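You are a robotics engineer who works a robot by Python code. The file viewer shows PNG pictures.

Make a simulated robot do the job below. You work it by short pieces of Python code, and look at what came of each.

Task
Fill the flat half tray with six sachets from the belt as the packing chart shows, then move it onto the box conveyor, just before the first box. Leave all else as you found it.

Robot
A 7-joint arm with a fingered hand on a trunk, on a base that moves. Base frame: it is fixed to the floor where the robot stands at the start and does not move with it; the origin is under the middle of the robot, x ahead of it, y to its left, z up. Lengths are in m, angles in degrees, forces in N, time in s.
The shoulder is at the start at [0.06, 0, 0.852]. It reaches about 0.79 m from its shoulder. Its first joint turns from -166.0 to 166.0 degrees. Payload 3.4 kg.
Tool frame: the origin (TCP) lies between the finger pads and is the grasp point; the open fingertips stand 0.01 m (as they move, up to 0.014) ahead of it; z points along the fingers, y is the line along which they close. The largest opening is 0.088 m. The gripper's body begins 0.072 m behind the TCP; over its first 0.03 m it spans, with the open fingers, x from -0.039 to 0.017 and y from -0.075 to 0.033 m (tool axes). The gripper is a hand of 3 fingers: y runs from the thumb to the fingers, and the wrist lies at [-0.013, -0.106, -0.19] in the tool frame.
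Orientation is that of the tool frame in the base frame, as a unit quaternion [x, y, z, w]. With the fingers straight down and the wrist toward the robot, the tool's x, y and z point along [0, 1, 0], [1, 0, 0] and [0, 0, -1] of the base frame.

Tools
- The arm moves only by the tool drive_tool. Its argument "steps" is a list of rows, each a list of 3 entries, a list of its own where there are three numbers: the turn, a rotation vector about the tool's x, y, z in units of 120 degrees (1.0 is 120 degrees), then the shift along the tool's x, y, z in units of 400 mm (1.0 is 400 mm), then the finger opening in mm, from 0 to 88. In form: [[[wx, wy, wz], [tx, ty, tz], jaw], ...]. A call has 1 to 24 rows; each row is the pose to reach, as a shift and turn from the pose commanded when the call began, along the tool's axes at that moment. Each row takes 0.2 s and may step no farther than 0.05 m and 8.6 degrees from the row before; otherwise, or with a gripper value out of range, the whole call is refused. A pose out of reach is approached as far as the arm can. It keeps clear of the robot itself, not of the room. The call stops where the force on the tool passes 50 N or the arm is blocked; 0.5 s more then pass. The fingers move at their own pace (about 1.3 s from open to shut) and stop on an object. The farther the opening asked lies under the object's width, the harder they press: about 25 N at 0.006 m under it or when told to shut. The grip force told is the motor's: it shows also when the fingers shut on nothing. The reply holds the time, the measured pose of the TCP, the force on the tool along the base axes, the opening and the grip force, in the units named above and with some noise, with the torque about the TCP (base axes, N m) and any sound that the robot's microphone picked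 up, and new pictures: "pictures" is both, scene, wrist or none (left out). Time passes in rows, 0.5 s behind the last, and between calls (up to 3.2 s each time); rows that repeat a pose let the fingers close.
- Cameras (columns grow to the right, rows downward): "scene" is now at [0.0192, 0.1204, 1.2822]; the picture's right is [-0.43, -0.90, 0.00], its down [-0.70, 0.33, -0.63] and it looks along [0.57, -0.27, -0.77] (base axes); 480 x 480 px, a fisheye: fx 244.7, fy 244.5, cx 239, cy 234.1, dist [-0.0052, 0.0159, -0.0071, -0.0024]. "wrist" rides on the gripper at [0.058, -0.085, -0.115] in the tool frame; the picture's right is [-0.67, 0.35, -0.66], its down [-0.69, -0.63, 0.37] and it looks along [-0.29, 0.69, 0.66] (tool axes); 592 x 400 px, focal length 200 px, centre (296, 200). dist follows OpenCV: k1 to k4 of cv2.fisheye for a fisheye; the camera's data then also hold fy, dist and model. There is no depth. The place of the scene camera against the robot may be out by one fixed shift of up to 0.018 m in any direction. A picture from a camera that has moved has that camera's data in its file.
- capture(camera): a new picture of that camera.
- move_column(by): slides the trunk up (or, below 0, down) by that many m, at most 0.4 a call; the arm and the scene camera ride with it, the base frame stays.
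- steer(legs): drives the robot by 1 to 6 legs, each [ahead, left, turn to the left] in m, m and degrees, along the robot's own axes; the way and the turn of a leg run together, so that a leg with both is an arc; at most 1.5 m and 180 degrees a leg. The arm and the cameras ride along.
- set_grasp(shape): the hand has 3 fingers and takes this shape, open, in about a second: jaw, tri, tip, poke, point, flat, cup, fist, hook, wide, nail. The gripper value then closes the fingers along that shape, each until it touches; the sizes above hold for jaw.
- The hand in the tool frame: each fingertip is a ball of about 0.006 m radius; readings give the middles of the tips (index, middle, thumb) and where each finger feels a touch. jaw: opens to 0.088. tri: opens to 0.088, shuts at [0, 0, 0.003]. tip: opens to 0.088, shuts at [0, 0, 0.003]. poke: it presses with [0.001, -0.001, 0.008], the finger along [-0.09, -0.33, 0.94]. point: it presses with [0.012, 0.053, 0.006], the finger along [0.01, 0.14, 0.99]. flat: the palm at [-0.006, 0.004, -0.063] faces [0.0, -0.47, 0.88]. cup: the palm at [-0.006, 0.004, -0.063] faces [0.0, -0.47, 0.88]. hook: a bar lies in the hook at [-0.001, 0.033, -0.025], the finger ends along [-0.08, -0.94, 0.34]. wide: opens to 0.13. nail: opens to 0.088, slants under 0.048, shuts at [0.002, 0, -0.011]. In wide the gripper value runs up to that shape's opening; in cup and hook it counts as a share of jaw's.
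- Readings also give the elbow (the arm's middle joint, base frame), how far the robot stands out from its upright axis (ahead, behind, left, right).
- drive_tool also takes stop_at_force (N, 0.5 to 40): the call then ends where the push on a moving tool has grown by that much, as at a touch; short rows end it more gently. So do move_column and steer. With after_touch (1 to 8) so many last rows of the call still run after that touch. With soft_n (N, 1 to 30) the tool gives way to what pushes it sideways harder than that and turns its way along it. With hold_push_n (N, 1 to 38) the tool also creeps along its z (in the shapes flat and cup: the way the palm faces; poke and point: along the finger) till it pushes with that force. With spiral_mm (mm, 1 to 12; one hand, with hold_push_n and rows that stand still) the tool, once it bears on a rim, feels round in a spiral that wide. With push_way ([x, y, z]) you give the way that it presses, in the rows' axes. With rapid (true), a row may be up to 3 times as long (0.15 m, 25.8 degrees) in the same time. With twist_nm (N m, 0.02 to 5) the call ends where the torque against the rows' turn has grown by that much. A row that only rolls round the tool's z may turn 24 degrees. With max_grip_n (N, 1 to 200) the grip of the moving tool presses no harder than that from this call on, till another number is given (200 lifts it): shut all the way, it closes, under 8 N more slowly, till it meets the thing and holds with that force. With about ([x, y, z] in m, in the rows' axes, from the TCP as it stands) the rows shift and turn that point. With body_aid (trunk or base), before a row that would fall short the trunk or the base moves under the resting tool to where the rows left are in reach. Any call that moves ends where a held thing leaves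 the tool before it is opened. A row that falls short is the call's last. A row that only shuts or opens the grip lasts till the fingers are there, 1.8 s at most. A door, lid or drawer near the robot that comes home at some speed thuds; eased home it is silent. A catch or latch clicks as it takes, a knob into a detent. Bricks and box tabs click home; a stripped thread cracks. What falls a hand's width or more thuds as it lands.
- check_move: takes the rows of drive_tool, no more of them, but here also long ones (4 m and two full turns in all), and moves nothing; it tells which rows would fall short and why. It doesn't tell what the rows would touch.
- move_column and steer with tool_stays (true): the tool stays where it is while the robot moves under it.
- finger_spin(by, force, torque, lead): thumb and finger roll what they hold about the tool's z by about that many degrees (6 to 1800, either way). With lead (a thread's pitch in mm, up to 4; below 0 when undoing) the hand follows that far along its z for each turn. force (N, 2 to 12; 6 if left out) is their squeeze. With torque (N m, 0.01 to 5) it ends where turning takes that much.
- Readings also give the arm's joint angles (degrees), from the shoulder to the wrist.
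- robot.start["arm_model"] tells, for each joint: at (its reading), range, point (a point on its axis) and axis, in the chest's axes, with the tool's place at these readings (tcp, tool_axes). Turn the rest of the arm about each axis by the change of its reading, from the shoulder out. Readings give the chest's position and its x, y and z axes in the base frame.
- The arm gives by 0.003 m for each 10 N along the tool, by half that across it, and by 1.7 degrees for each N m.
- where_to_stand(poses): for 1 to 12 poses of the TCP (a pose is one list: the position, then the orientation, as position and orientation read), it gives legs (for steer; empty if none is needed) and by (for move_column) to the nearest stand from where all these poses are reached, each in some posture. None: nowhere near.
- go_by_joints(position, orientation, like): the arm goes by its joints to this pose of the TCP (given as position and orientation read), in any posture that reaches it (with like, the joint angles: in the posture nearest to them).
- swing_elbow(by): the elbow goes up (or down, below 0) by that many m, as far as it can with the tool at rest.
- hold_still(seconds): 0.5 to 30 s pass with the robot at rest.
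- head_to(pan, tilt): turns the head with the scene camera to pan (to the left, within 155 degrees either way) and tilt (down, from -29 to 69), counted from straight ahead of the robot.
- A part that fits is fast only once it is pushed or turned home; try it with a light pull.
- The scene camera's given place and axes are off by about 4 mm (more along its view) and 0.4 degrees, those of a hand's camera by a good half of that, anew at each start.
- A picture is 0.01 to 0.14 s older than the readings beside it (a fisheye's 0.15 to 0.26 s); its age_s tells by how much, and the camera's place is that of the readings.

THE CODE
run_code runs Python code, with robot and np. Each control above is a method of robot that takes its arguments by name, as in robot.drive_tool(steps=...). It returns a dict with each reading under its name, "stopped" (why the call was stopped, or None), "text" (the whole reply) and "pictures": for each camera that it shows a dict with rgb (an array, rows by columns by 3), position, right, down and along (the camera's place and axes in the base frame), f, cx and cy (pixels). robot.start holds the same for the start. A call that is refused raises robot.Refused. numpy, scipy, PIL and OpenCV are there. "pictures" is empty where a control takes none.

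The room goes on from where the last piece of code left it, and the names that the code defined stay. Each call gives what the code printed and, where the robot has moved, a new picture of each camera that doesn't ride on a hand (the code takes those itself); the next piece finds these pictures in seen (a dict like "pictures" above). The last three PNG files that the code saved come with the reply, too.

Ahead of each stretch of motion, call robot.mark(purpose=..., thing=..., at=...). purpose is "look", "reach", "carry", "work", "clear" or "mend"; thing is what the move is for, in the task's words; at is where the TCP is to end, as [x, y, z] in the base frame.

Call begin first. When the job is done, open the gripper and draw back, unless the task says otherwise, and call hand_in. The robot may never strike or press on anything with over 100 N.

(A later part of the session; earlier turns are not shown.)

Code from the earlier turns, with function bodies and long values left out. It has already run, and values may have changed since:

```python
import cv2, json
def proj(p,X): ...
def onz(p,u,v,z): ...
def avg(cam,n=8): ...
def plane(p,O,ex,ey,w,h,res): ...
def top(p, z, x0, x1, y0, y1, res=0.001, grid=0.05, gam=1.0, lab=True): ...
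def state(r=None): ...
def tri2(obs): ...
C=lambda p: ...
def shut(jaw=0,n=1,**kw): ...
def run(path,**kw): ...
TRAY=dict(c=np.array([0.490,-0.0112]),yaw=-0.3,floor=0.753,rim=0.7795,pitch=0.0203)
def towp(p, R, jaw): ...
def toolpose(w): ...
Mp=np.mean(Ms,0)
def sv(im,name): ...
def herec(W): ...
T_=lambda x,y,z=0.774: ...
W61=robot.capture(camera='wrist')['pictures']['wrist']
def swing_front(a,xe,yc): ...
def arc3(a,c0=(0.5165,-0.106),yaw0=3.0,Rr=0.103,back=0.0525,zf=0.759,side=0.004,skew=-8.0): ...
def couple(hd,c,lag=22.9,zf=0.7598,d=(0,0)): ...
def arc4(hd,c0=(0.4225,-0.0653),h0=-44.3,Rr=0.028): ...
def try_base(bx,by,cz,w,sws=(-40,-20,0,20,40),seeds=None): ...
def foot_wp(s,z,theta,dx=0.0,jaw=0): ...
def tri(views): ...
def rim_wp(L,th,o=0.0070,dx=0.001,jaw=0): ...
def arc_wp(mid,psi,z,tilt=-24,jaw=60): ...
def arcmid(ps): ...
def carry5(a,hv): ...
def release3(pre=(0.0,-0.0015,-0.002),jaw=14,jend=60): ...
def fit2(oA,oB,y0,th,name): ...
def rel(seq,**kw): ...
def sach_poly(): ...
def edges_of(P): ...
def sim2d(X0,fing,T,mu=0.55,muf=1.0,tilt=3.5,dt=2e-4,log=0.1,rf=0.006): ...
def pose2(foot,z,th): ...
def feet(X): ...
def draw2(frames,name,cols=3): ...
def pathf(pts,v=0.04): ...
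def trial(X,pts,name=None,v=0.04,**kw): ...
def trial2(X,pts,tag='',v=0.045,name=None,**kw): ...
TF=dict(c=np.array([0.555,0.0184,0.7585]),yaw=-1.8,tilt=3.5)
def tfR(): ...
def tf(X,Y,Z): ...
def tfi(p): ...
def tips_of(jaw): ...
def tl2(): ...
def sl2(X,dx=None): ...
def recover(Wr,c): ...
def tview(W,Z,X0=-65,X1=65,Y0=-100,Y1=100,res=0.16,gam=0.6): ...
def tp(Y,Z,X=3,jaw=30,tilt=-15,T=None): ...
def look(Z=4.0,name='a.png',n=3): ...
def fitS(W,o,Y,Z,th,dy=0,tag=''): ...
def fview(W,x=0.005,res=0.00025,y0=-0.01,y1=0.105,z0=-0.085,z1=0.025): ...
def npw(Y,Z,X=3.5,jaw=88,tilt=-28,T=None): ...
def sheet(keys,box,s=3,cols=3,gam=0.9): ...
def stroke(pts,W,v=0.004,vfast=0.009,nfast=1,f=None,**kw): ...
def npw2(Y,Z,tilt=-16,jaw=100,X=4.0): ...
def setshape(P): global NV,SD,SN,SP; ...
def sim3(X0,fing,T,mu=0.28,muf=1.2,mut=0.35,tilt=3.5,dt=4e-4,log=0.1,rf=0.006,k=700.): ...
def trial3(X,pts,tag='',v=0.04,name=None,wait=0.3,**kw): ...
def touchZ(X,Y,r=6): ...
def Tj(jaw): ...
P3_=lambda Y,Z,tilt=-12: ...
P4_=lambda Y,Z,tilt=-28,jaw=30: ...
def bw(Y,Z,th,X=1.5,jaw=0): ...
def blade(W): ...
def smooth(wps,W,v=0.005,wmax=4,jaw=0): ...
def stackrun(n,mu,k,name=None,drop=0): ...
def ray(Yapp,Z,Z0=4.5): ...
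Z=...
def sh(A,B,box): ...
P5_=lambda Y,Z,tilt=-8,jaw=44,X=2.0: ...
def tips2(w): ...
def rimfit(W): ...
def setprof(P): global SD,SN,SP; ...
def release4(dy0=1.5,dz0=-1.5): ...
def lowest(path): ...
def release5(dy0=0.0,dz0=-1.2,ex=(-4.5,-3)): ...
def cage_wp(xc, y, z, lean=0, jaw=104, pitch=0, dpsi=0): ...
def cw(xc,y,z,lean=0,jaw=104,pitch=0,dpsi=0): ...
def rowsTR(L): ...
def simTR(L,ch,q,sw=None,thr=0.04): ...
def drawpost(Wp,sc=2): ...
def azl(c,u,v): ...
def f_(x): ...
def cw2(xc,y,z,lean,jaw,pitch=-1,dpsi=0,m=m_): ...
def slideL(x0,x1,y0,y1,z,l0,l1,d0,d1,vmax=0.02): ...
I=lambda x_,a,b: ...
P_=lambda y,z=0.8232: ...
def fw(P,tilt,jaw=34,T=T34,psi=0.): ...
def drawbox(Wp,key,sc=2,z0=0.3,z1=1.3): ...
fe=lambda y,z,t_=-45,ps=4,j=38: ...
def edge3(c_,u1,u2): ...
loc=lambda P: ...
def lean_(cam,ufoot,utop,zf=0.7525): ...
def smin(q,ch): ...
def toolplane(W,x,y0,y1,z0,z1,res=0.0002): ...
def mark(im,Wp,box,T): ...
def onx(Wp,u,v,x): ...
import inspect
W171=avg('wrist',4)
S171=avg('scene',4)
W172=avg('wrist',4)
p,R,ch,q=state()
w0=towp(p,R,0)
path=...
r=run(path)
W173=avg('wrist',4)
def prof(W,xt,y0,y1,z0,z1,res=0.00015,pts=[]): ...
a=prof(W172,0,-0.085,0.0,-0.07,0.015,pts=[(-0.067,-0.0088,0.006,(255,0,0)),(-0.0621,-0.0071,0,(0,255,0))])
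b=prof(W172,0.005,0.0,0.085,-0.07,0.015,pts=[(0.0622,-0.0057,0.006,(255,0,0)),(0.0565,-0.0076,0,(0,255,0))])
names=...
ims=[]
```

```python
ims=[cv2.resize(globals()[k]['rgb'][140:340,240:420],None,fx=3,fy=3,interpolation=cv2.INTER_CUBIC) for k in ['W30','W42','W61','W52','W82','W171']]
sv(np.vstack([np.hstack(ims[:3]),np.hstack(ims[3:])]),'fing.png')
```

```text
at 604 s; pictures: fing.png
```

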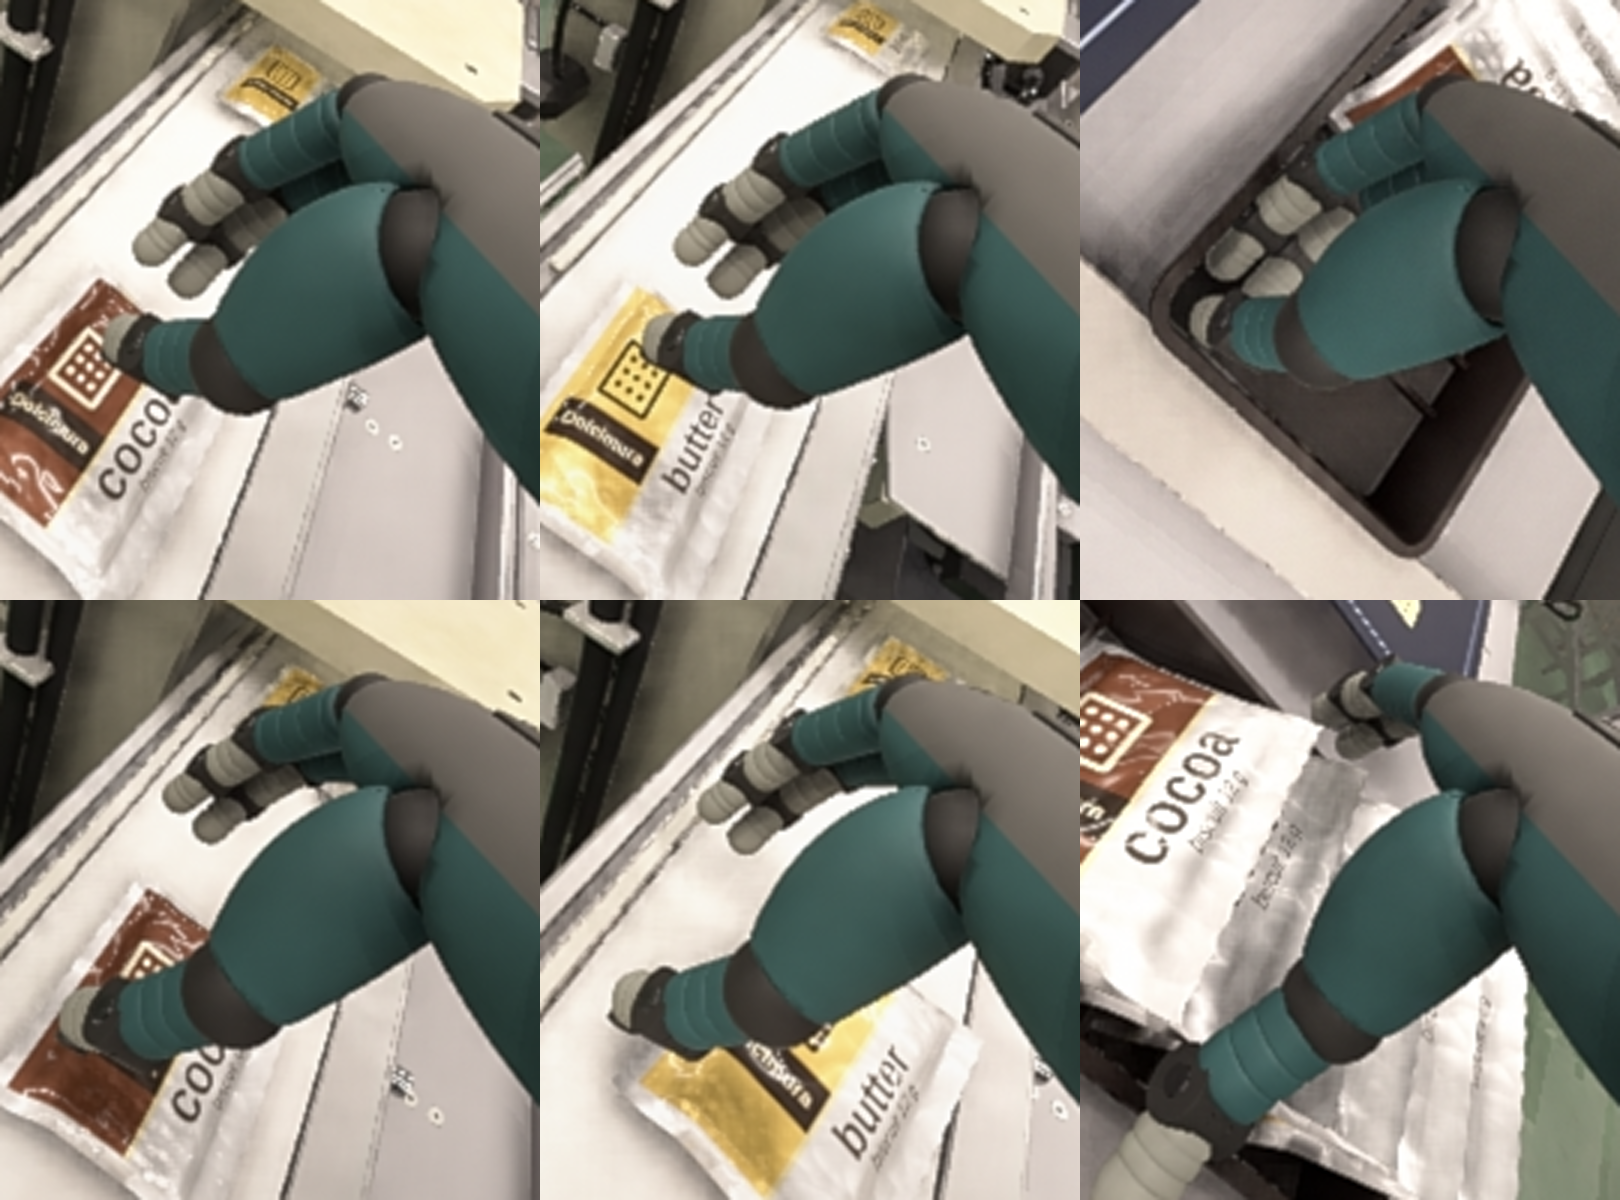

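```python
def tray_(W,u,v):
    p,R=toolpose(W); c=C(W); d=ray(c,u,v); d=np.asarray(d[1] if isinstance(d,tuple) else d)
    return R.T@(np.array(c['position'])-p),R.T@d
def tproj(W,P):
    p,R=toolpose(W); return proj(C(W),p+R@np.array(P))
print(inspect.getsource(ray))
for P in ([0.005,0.006,0.003],[-0.009,0.006,0.003],[0,-0.007,0.003]): print(P,tproj(W61,P))
for P in ([0.0056,0.0705,-0.0117],[-0.0109,0.0714,-0.0103],[-0.0001,-0.0713,-0.0128]): print(P,tproj(W171,P))
def Z(W,u0,v0,u1,v1,f=10,pts=[]):
    im=cv2.resize(W['rgb'][v0:v1,u0:u1],None,fx=f,fy=f,interpolation=cv2.INTER_CUBIC); im=(255*(im/255.)**0.65).astype(np.uint8)
    for u in range((u0+9)//10*10,u1,10):
        cv2.putText(im,str(u),(int((u-u0+.5)*f)-12,12),0,0.4,(255,0,0),1)
        for v in range((v0+9)//10*10,v1,10): cv2.drawMarker(im,(int((u-u0+.5)*f),int((v-v0+.5)*f)),(0,90,255),cv2.MARKER_CROSS,5,1)
    for v in range((v0+9)//10*10,v1,10): cv2.putText(im,str(v),(2,int((v-v0+.5)*f)+4),0,0.4,(255,0,0),1)
    for P,r in pts:
        uv=tproj(W,P); d=np.linalg.norm(np.array(P)-Mp)
        cv2.circle(im,(int((uv[0]-u0+.5)*f),int((uv[1]-v0+.5)*f)),int(r/d*200*f),(255,0,0),1)
    return im
a=Z(W61,270,160,380,280,8,[([0.005,0.006,0.003],.006),([-0.009,0.006,0.003],.006),([0,-0.007,0.003],.006)])
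b=Z(W171,300,140,380,220,12,[([0.0056,0.0705,-0.0117],.006),([-0.0109,0.0714,-0.0103],.006)])
sv(np.hstack([a,b]),'fing.png')
```

```text
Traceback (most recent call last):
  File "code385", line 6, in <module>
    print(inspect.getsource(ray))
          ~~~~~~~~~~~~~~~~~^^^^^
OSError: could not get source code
at 604 s; pictures: none, as the robot has not moved
```

```python
print(ray(C(W61),296,200))
for P in ([0.005,0.006,0.003],[-0.009,0.006,0.003],[0,-0.007,0.003]): print(P,tproj(W61,P))
for P in ([0.0056,0.0705,-0.0117],[-0.0109,0.0714,-0.0103],[-0.0001,-0.0713,-0.0128]): print(P,tproj(W171,P))
def Z(W,u0,v0,u1,v1,f=10,pts=[]):
    im=cv2.resize(W['rgb'][v0:v1,u0:u1],None,fx=f,fy=f,interpolation=cv2.INTER_CUBIC); im=(255*(im/255.)**0.65).astype(np.uint8)
    for u in range((u0+9)//10*10,u1,10):
        cv2.putText(im,str(u),(int((u-u0+.5)*f)-12,12),0,0.4,(255,0,0),1)
        for v in range((v0+9)//10*10,v1,10): cv2.drawMarker(im,(int((u-u0+.5)*f),int((v-v0+.5)*f)),(0,90,255),cv2.MARKER_CROSS,5,1)
    for v in range((v0+9)//10*10,v1,10): cv2.putText(im,str(v),(2,int((v-v0+.5)*f)+4),0,0.4,(255,0,0),1)
    for P,r in pts:
        uv=tproj(W,P); d=np.linalg.norm(np.array(P)-Mp)
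        cv2.circle(im,(int((uv[0]-u0+.5)*f),int((uv[1]-v0+.5)*f)),int(r/d*200*f),(255,0,0),1)
    return im
a=Z(W61,270,160,380,280,8,[([0.005,0.006,0.003],.006),([-0.009,0.006,0.003],.006),([0,-0.007,0.003],.006)])
b=Z(W171,300,140,380,220,12,[([0.0056,0.0705,-0.0117],.006),([-0.0109,0.0714,-0.0103],.006)])
sv(np.hstack([a,b]),'fing.png')
```

```text
[-0.2868 -0.2955 -0.9112]
[0.005, 0.006, 0.003] [287.0939 227.9568]
[-0.009, 0.006, 0.003] [298.6554 239.014 ]
[0, -0.007, 0.003] [284.9257 244.487 ]
[0.0056, 0.0705, -0.0117] [321.7636 175.7143]
[-0.0109, 0.0714, -0.0103] [331.3281 187.6912]
[-0.0001, -0.0713, -0.0128] [253.0005 339.7539]
at 604 s; pictures: fing.png
```

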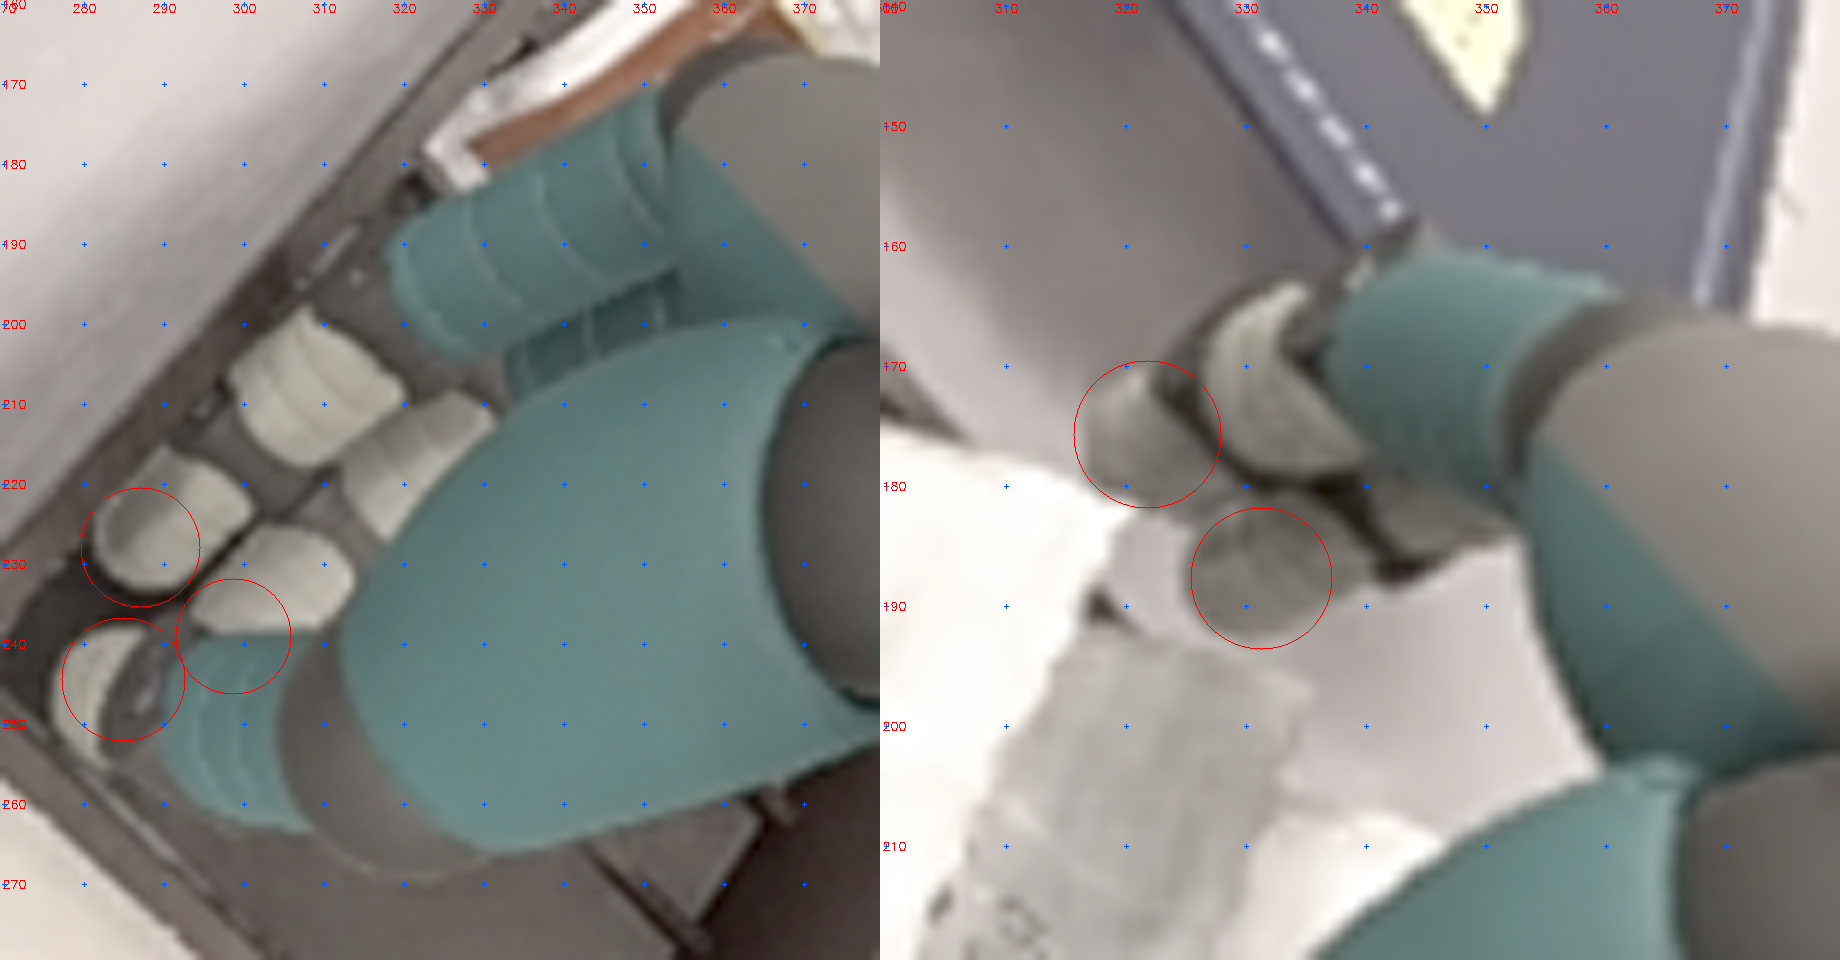

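```python
def onx(W,u,v,x):
    o,d=tray_(W,u,v); t=(x-o[0])/d[0]; return (o+t*d)
for nm,W,pts in [('idx small',W61,[(288,226),(299,214.5),(319,197),(361,180)]),('idx 130',W171,[(322,175.7),(329,173.5),(340,170),(361,177)]),
                 ('thumb small',W61,[(284,246),(291,249),(318,253),(373,225)]),('thumb 130',W171,[(255,344),(281,302),(325,279),(377,226)])]:
    print(nm)
    for xs in ([(0.005,0.005,0.005,0.005),(0.005,0.006,0.0075,0.010)] if nm[0]=='i' else [(0,0,0,0),(0,0.001,0.002,0.004),(0,-0.001,-0.002,-0.004)]):
        P=np.array([onx(W,u,v,x) for (u,v),x in zip(pts,xs)])
        d=np.diff(P,axis=0)
        print('  ',(P[:,1:]*1000).round(1).tolist(),'len',(np.linalg.norm(d,axis=1)*1000).round(1),'slope',np.degrees(np.arctan2(d[:,1],-d[:,2])).round(0))
print(TRAY); print(TF)
```

```text
idx small
   [[8.3, 3.3], [18.3, -5.0], [30.9, -22.7], [24.9, -62.5]] len [13.  21.7 40.3] slope [50. 36. -9.]
   [[8.3, 3.3], [16.4, -7.0], [25.6, -26.9], [14.7, -67.4]] len [13.1 22.  42. ] slope [ 38.  25. -15.]
idx 130
   [[71.9, -11.0], [67.0, -21.6], [60.5, -36.2], [29.0, -61.9]] len [11.6 16.  40.7] slope [-25. -24. -51.]
   [[71.9, -11.0], [64.2, -23.3], [53.8, -39.8], [18.4, -66.8]] len [14.5 19.6 44.6] slope [-32. -32. -53.]
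thumb small
   [[-8.4, 3.2], [-14.2, -8.6], [-24.6, -38.8], [-15.3, -72.2]] len [13.2 31.9 34.6] slope [-26. -19.  15.]
   [[-8.4, 3.2], [-15.4, -10.4], [-26.7, -41.4], [-20.1, -75.1]] len [15.4 33.  34.4] slope [-27. -20.  11.]
   [[-8.4, 3.2], [-13.0, -6.8], [-22.5, -36.2], [-10.5, -69.2]] len [11.1 30.9 35.2] slope [-25. -18.  20.]
thumb 130
   [[-72.8, -16.3], [-52.6, -23.1], [-42.2, -50.2], [-16.9, -74.4]] len [21.3 29.1 35.1] slope [72. 21. 46.]
   [[-72.8, -16.3], [-53.2, -24.6], [-43.7, -52.4], [-21.6, -77.2]] len [21.3 29.4 33.3] slope [67. 19. 42.]
   [[-72.8, -16.3], [-52.0, -21.5], [-40.7, -48.0], [-12.1, -71.6]] len [21.5 28.8 37.1] slope [76. 23. 50.]
{'c': array([0.5517, 0.0236]), 'yaw': -0.3, 'floor': 0.752, 'rim': 0.778, 'pitch': 0.0204}
{'c': array([0.5515, 0.0248, 0.752 ]), 'yaw': 0.4, 'tilt': 0.0}
at 604 s; pictures: none, as the robot has not moved
```

```python
W174=avg('wrist',6)
h,off=herec(W174); print(h,off)
a=top(C(W174),0.778,0.46,0.66,-0.13,0.16,0.00025,0.01,0.7)
sv(a,'t1.png')
a=top(C(W174),0.750,0.42,0.66,-0.16,0.16,0.0003,0.02,0.8)
sv(a,'t2.png')
```

```text
[0.5501 0.0007 0.7755 0.     0.     0.     0.    ] [-0.0004  0.0027 -0.0021]
at 604 s; pictures: t1.png, t2.png
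```

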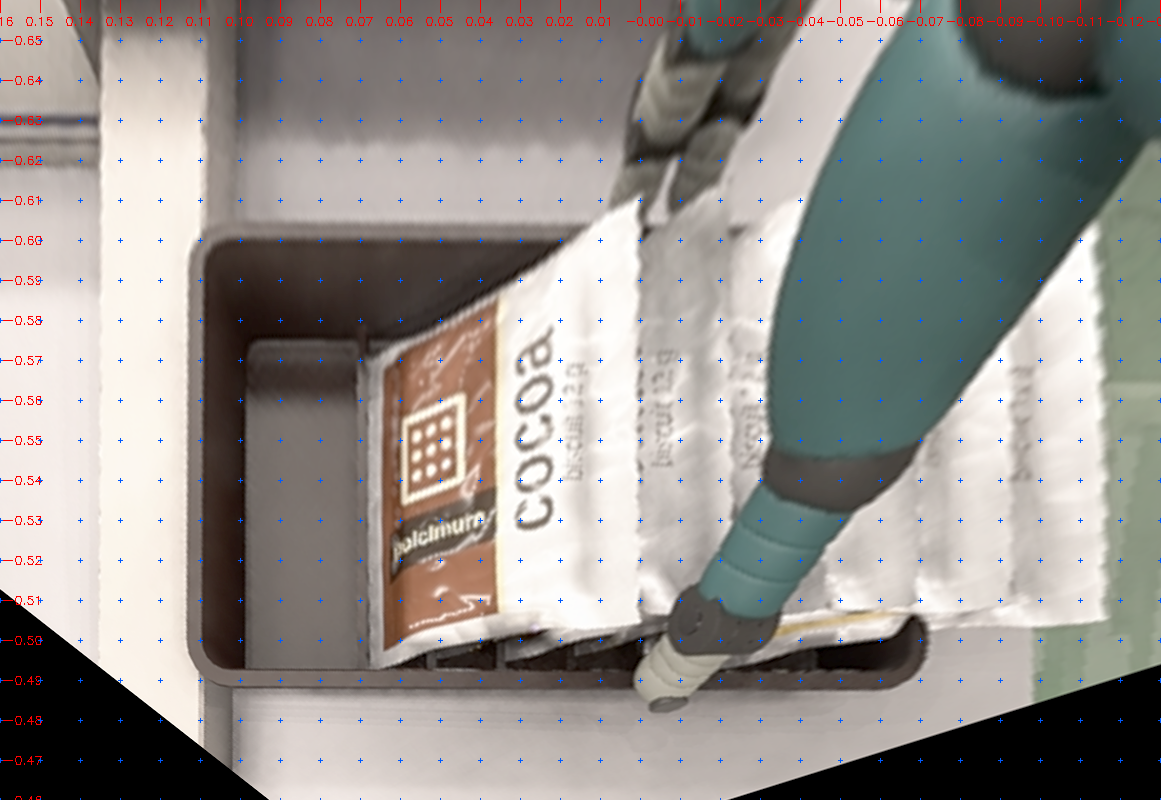

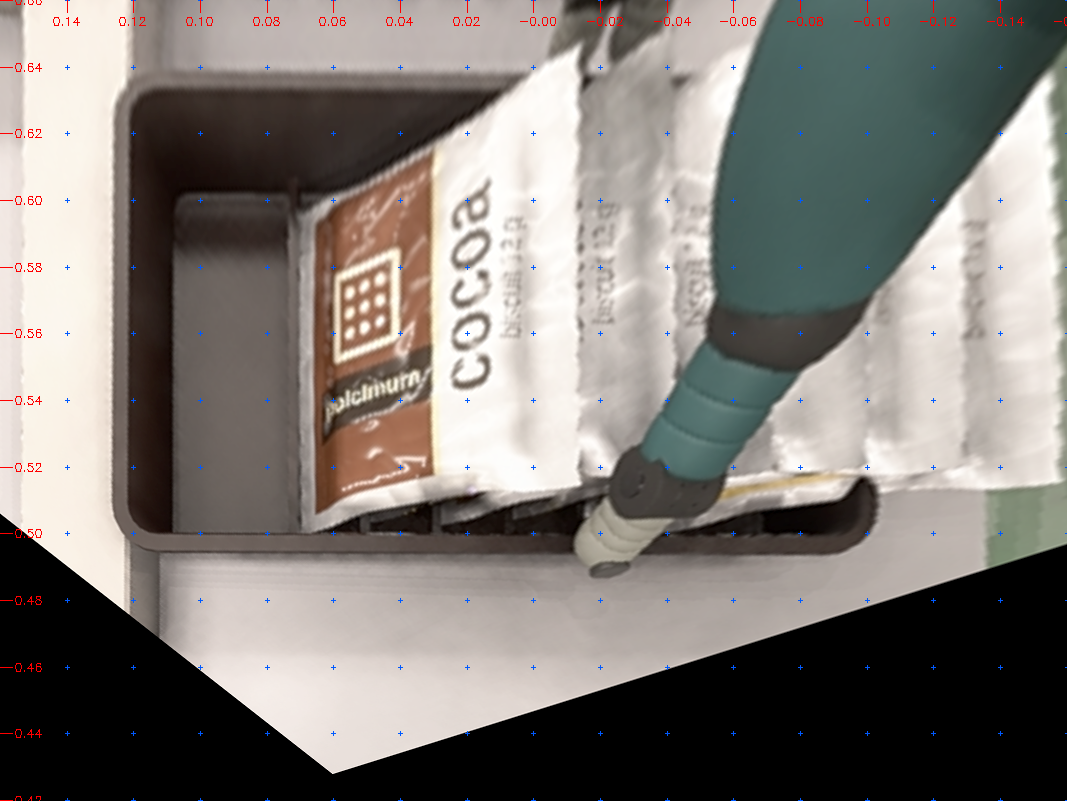

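```python
robot.mark(purpose='mend',thing='filled half tray',at=[0.548,-0.0415,0.768])
path=[[0.5501,0.0007,0.7757,0,0,130,0],[0.5493,0.0007,0.7735,0,0,130,0],[0.5485,0.0007,0.770,0,0,130,0],[0.548,0.0007,0.768,0,0,130,0]]
r=run(path,stop_at_force=5)
if r['stopped'] is None:
    r=shut(0,1,max_grip_n=3.5)
    print(r['touch'])
W175=avg('wrist',3)
sv(cv2.resize(W175['rgb'],None,fx=2,fy=2,interpolation=cv2.INTER_CUBIC),'w175.png')
```

```text
t 604.8 pos [0.5484, -0.0006, 0.7702] q [0.707, 0.707, 0.001, -0.004] F [-0.1, 0.4, -0.4] w 0.1295 gf 0.0 stopped None
   joints [20.0, 23.8, 6.9, 109.4, 30.1, 12.9, -42.1] elbow [0.1984, 0.0349, 1.1492] chest [0.0088, 0.0812, 0.9211] base [0.0087, 0.0798, 0.1]
   >> joints allow a turn about the tool's z of: [150.0, -120.0]
t 606.8 pos [0.5481, -0.0008, 0.7706] q [0.707, 0.707, 0.001, -0.005] F [0.4, 0.6, 1.7] w 0.1133 gf 3.2 stopped None
   joints [19.8, 23.8, 6.5, 109.3, 29.9, 13.2, -41.8] elbow [0.1984, 0.0349, 1.1492] chest [0.0087, 0.0812, 0.9211] base [0.0087, 0.0798, 0.1]
   >> mean force: [0.11, 0.03, 0.51]
   >> touch: [[0.0058, 0.0513, -0.0082], [-0.0096, 0.0506, -0.0065], [0.0004, -0.0676, -0.0068]]
   >> joints allow a turn about the tool's z of: [150.0, -120.0]
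   tips [[0.0046, 0.0563, -0.0018], [-0.0097, 0.0546, 0.0012], [-0.0003, -0.0689, -0.0107]]
[[0.0058, 0.0513, -0.0082], [-0.0096, 0.0506, -0.0065], [0.0004, -0.0676, -0.0068]]
at 607 s; pictures: scene, w175.png
```

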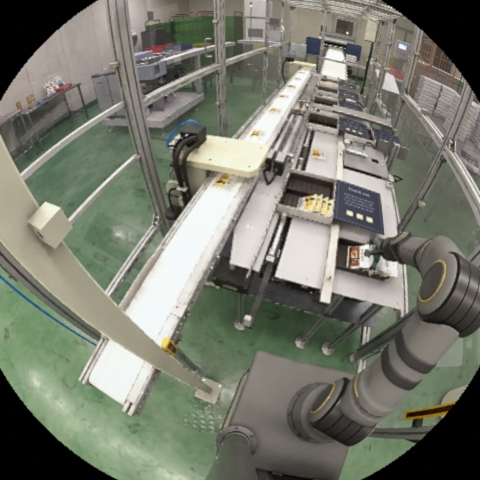

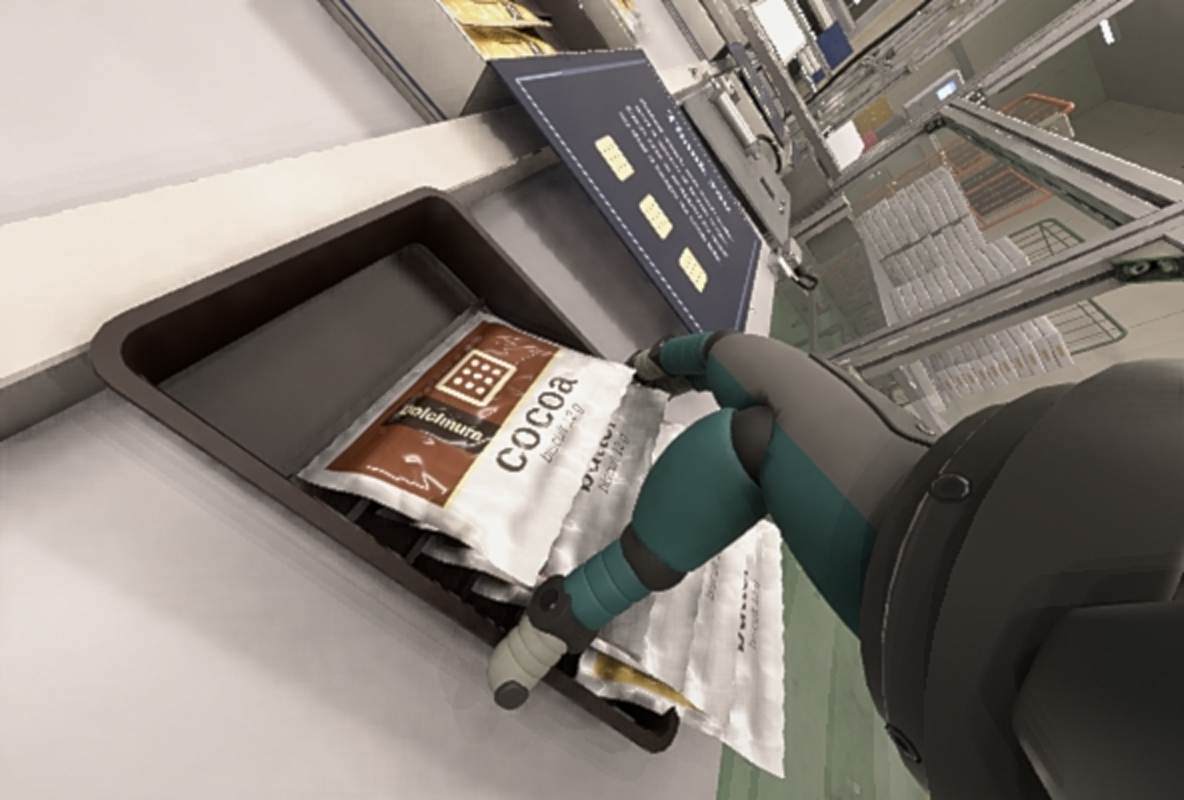

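```python
W176=avg('wrist',8)
h,off=herec(W176); print(h,off)
a=top(C(W172),0.778,0.46,0.63,-0.13,0.13,0.00025,0.01,0.7)
b=top(C(W176),0.778,0.46,0.63,-0.13,0.13,0.00025,0.01,0.7)
sv(np.vstack([a,b]),'t1.png')
a=Z(W172,140,140,410,400,3.5); b=Z(W176,140,140,410,400,3.5)
sv(np.hstack([a,b]),'t2.png')
```

```text
[ 0.5481 -0.0008  0.7706  0.      0.      0.      0.    ] [-0.0007 -0.001   0.0009]
at 607 s; pictures: t1.png, t2.png
```

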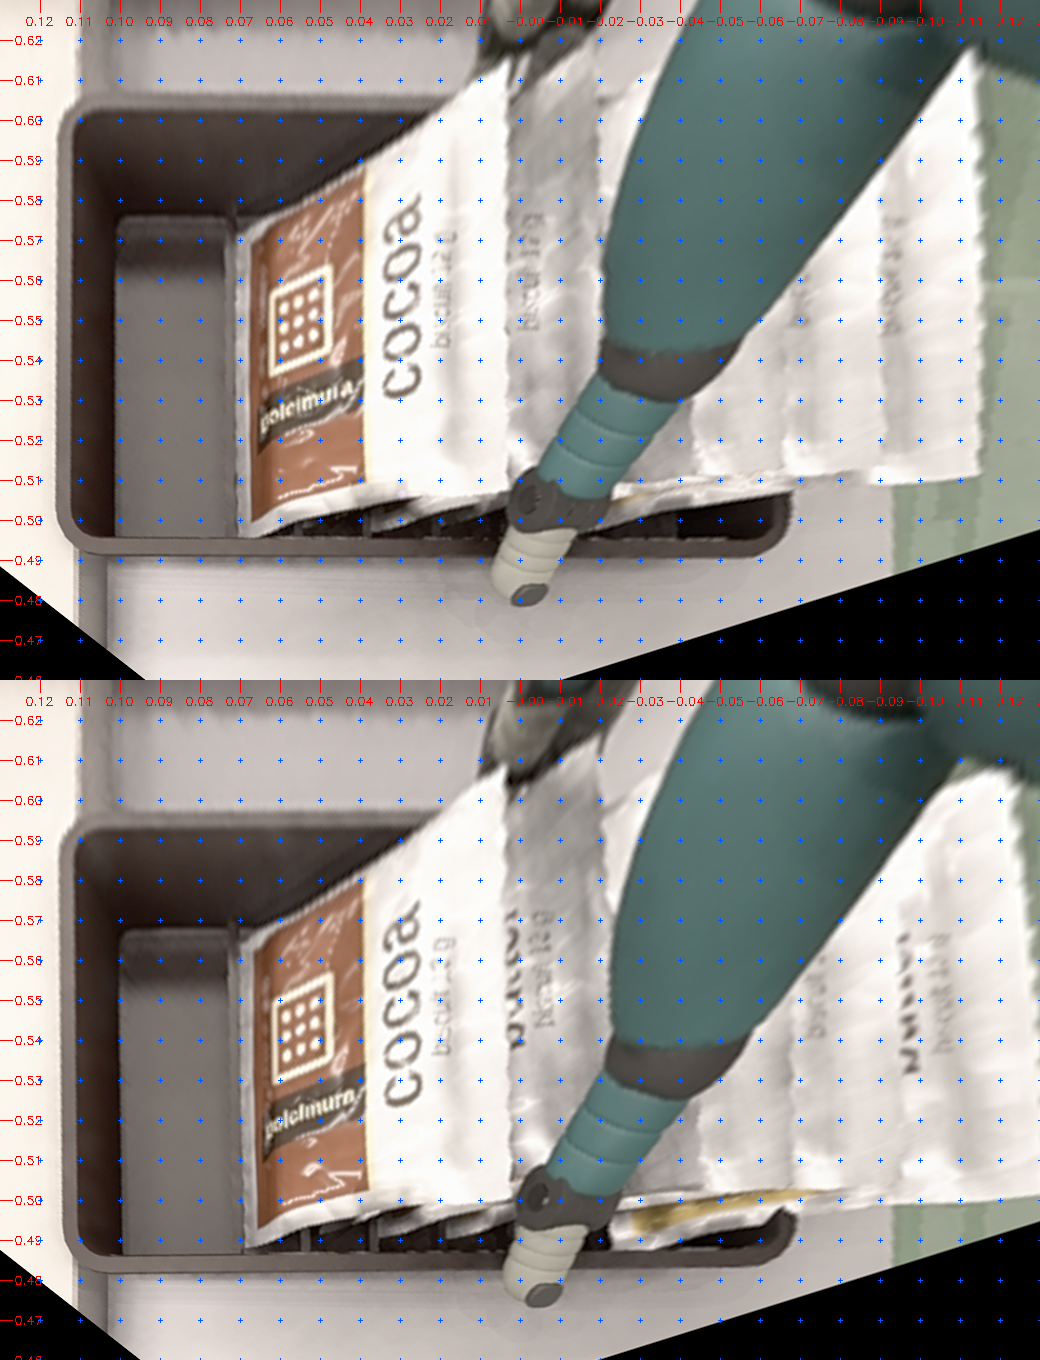

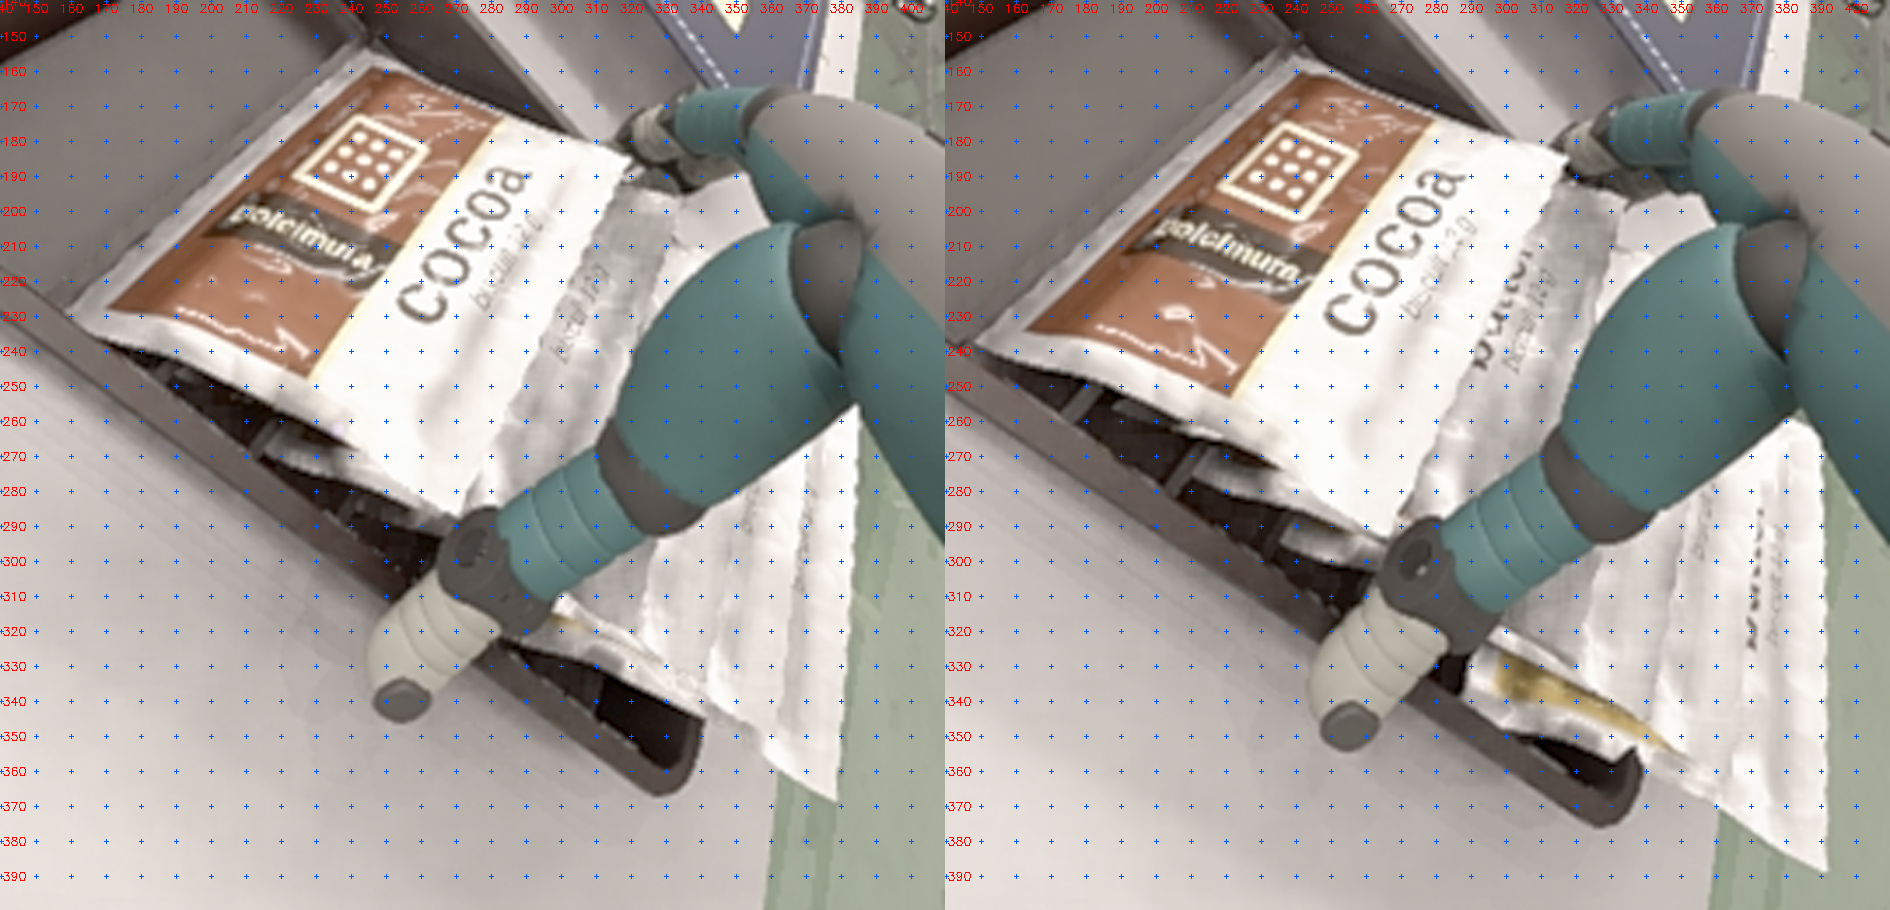

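```python
a=Z(W176,260,240,410,400,6); b=Z(W174,260,240,410,400,6)
sv(np.hstack([a,b]),'t2.png')
S176=avg('scene',10)
a=cv2.resize(S176['rgb'][225:295,330:420],None,fx=10,fy=10,interpolation=cv2.INTER_CUBIC)
b=cv2.resize(S171['rgb'][225:295,330:420],None,fx=10,fy=10,interpolation=cv2.INTER_CUBIC)
sv(np.hstack([b,a]),'t1.png')
```

```text
at 607 s; pictures: t2.png, t1.png
```

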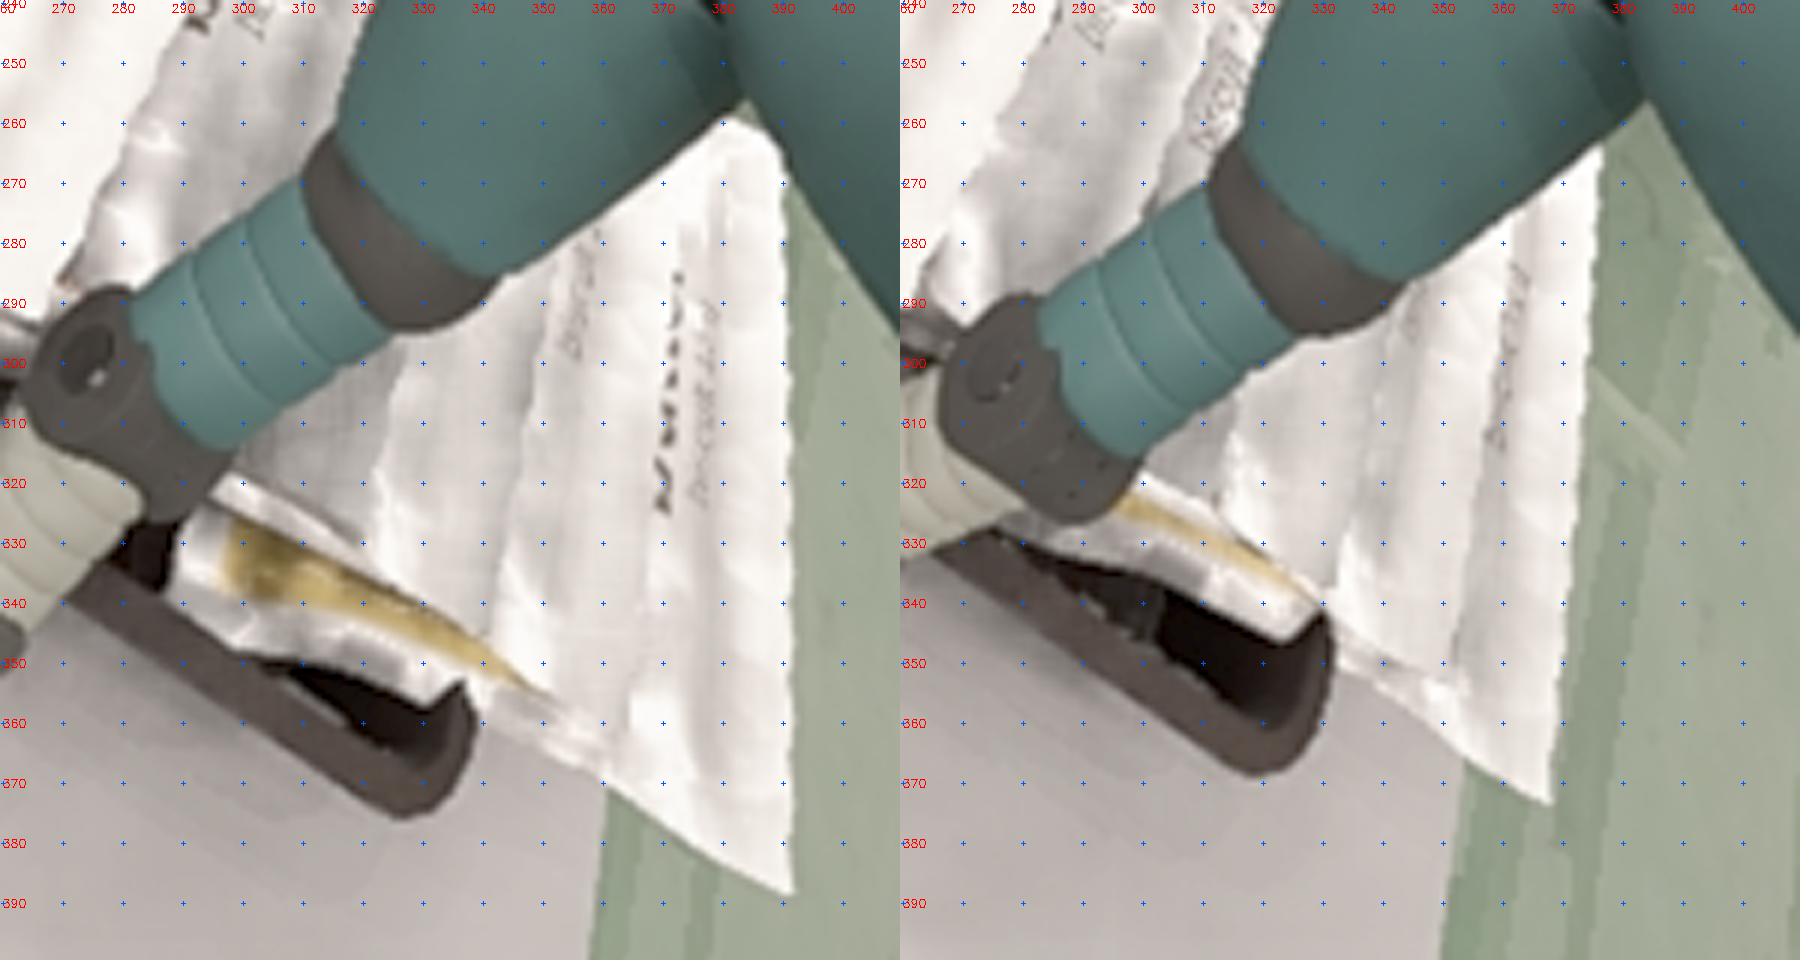

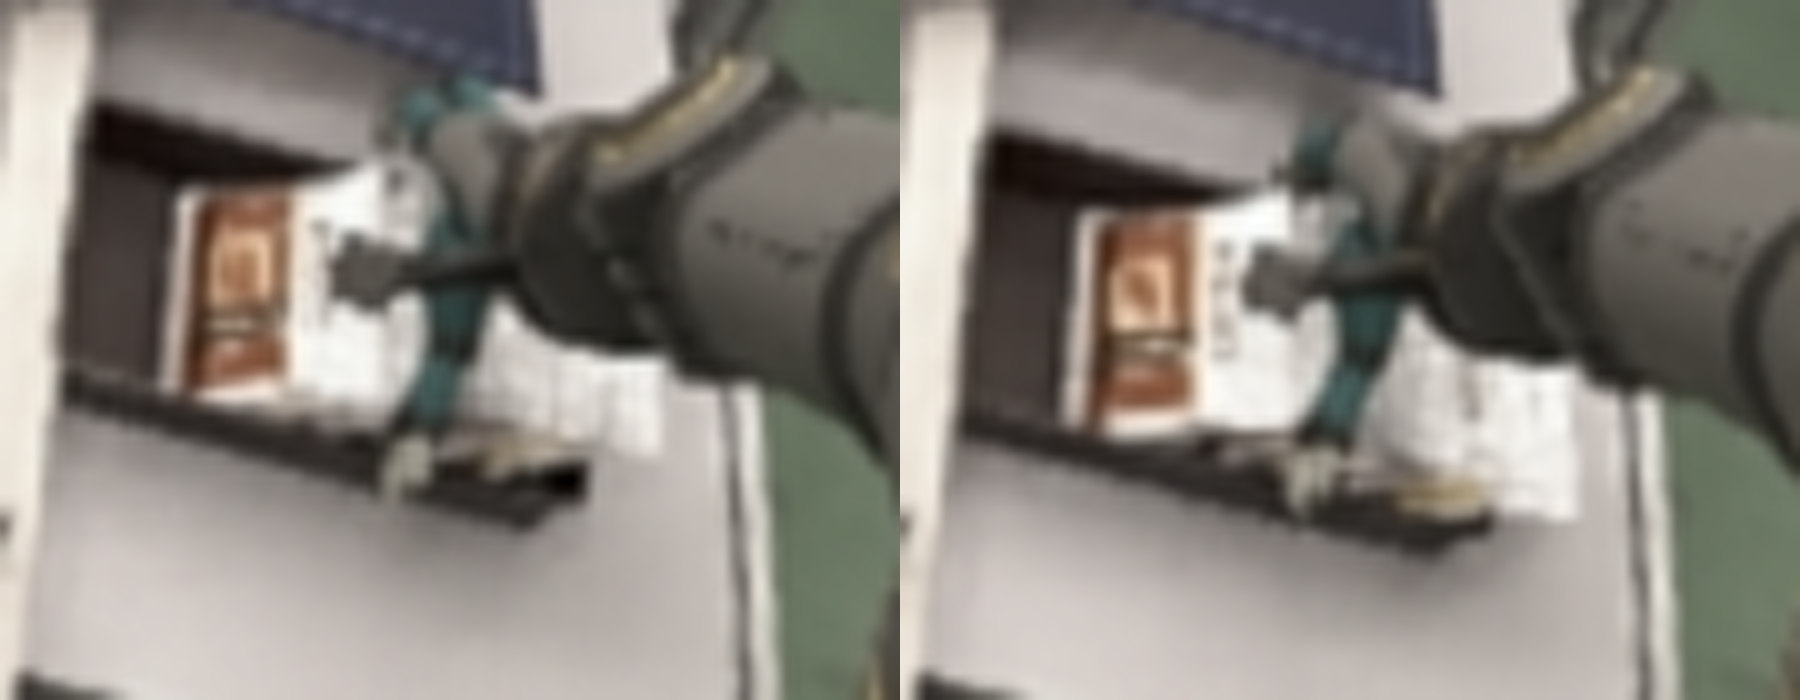

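```python
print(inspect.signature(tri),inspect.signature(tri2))
def trig(obs):
    A=np.zeros((3,3)); b=np.zeros(3)
    for c,u,v in obs:
        d=np.array(ray(c,u,v)); d/=np.linalg.norm(d); M=np.eye(3)-np.outer(d,d); A+=M; b+=M@np.array(c['position'])
    X=np.linalg.solve(A,b); return X,[np.round(proj(c,X)-[u,v],1) for c,u,v in obs]
a=Z(W171,260,240,410,400,5); b=Z(W172,260,240,410,400,5); c=Z(W175,260,240,410,400,5)
sv(np.hstack([a,b,c]),'t2.png')
for z in (0.785,0.79,0.795,0.80):
    print(z,'now',onz(C(W176),392,389,z).round(4),onz(S176,397.2,276.3,z).round(4),'| 174',onz(C(W174),368,373.5,z).round(4),'| 171',onz(C(W171),384.5,361,z).round(4),onz(S171,395.5,269.8,z).round(4))
for z in (0.7525,0.756,0.76,0.765):
    print(z,'foot',onz(C(W176),288,337,z).round(4),onz(C(W176),289.5,329,z).round(4))
print('rim corner',onz(C(W176),330,374,0.777).round(4),onz(C(W176),338.5,362,0.777).round(4))
```

```text
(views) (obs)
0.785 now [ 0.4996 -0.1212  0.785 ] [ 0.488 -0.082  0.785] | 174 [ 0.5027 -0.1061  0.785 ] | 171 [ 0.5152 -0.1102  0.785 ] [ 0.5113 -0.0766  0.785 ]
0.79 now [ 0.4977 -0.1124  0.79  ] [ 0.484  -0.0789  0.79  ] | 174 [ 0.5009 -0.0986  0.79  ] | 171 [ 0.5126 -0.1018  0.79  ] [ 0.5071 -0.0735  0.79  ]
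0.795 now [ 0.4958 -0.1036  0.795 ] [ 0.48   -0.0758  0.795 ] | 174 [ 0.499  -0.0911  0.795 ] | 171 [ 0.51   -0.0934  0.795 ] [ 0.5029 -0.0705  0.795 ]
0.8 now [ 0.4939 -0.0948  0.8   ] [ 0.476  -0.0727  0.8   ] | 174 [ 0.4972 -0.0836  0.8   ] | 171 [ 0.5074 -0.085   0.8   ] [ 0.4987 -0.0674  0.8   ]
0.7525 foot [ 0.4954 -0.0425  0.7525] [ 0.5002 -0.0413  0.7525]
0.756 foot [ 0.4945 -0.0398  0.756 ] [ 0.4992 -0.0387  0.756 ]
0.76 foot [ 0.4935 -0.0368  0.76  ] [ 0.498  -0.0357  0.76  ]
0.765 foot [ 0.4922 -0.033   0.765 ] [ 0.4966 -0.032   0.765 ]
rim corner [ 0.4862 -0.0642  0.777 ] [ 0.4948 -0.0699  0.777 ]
at 607 s; pictures: none, as the robot has not moved
```

```python
ims=[]
for k in ['W171','W172','W173','W174','W175','W176']:
    im=Z(globals()[k],265,290,400,395,4.5); cv2.putText(im,k,(40,450),0,0.8,(255,0,0),2); ims.append(im)
sv(np.vstack([np.hstack(ims[:3]),np.hstack(ims[3:])]),'t3.png')
```

```text
at 607 s; pictures: t3.png
```

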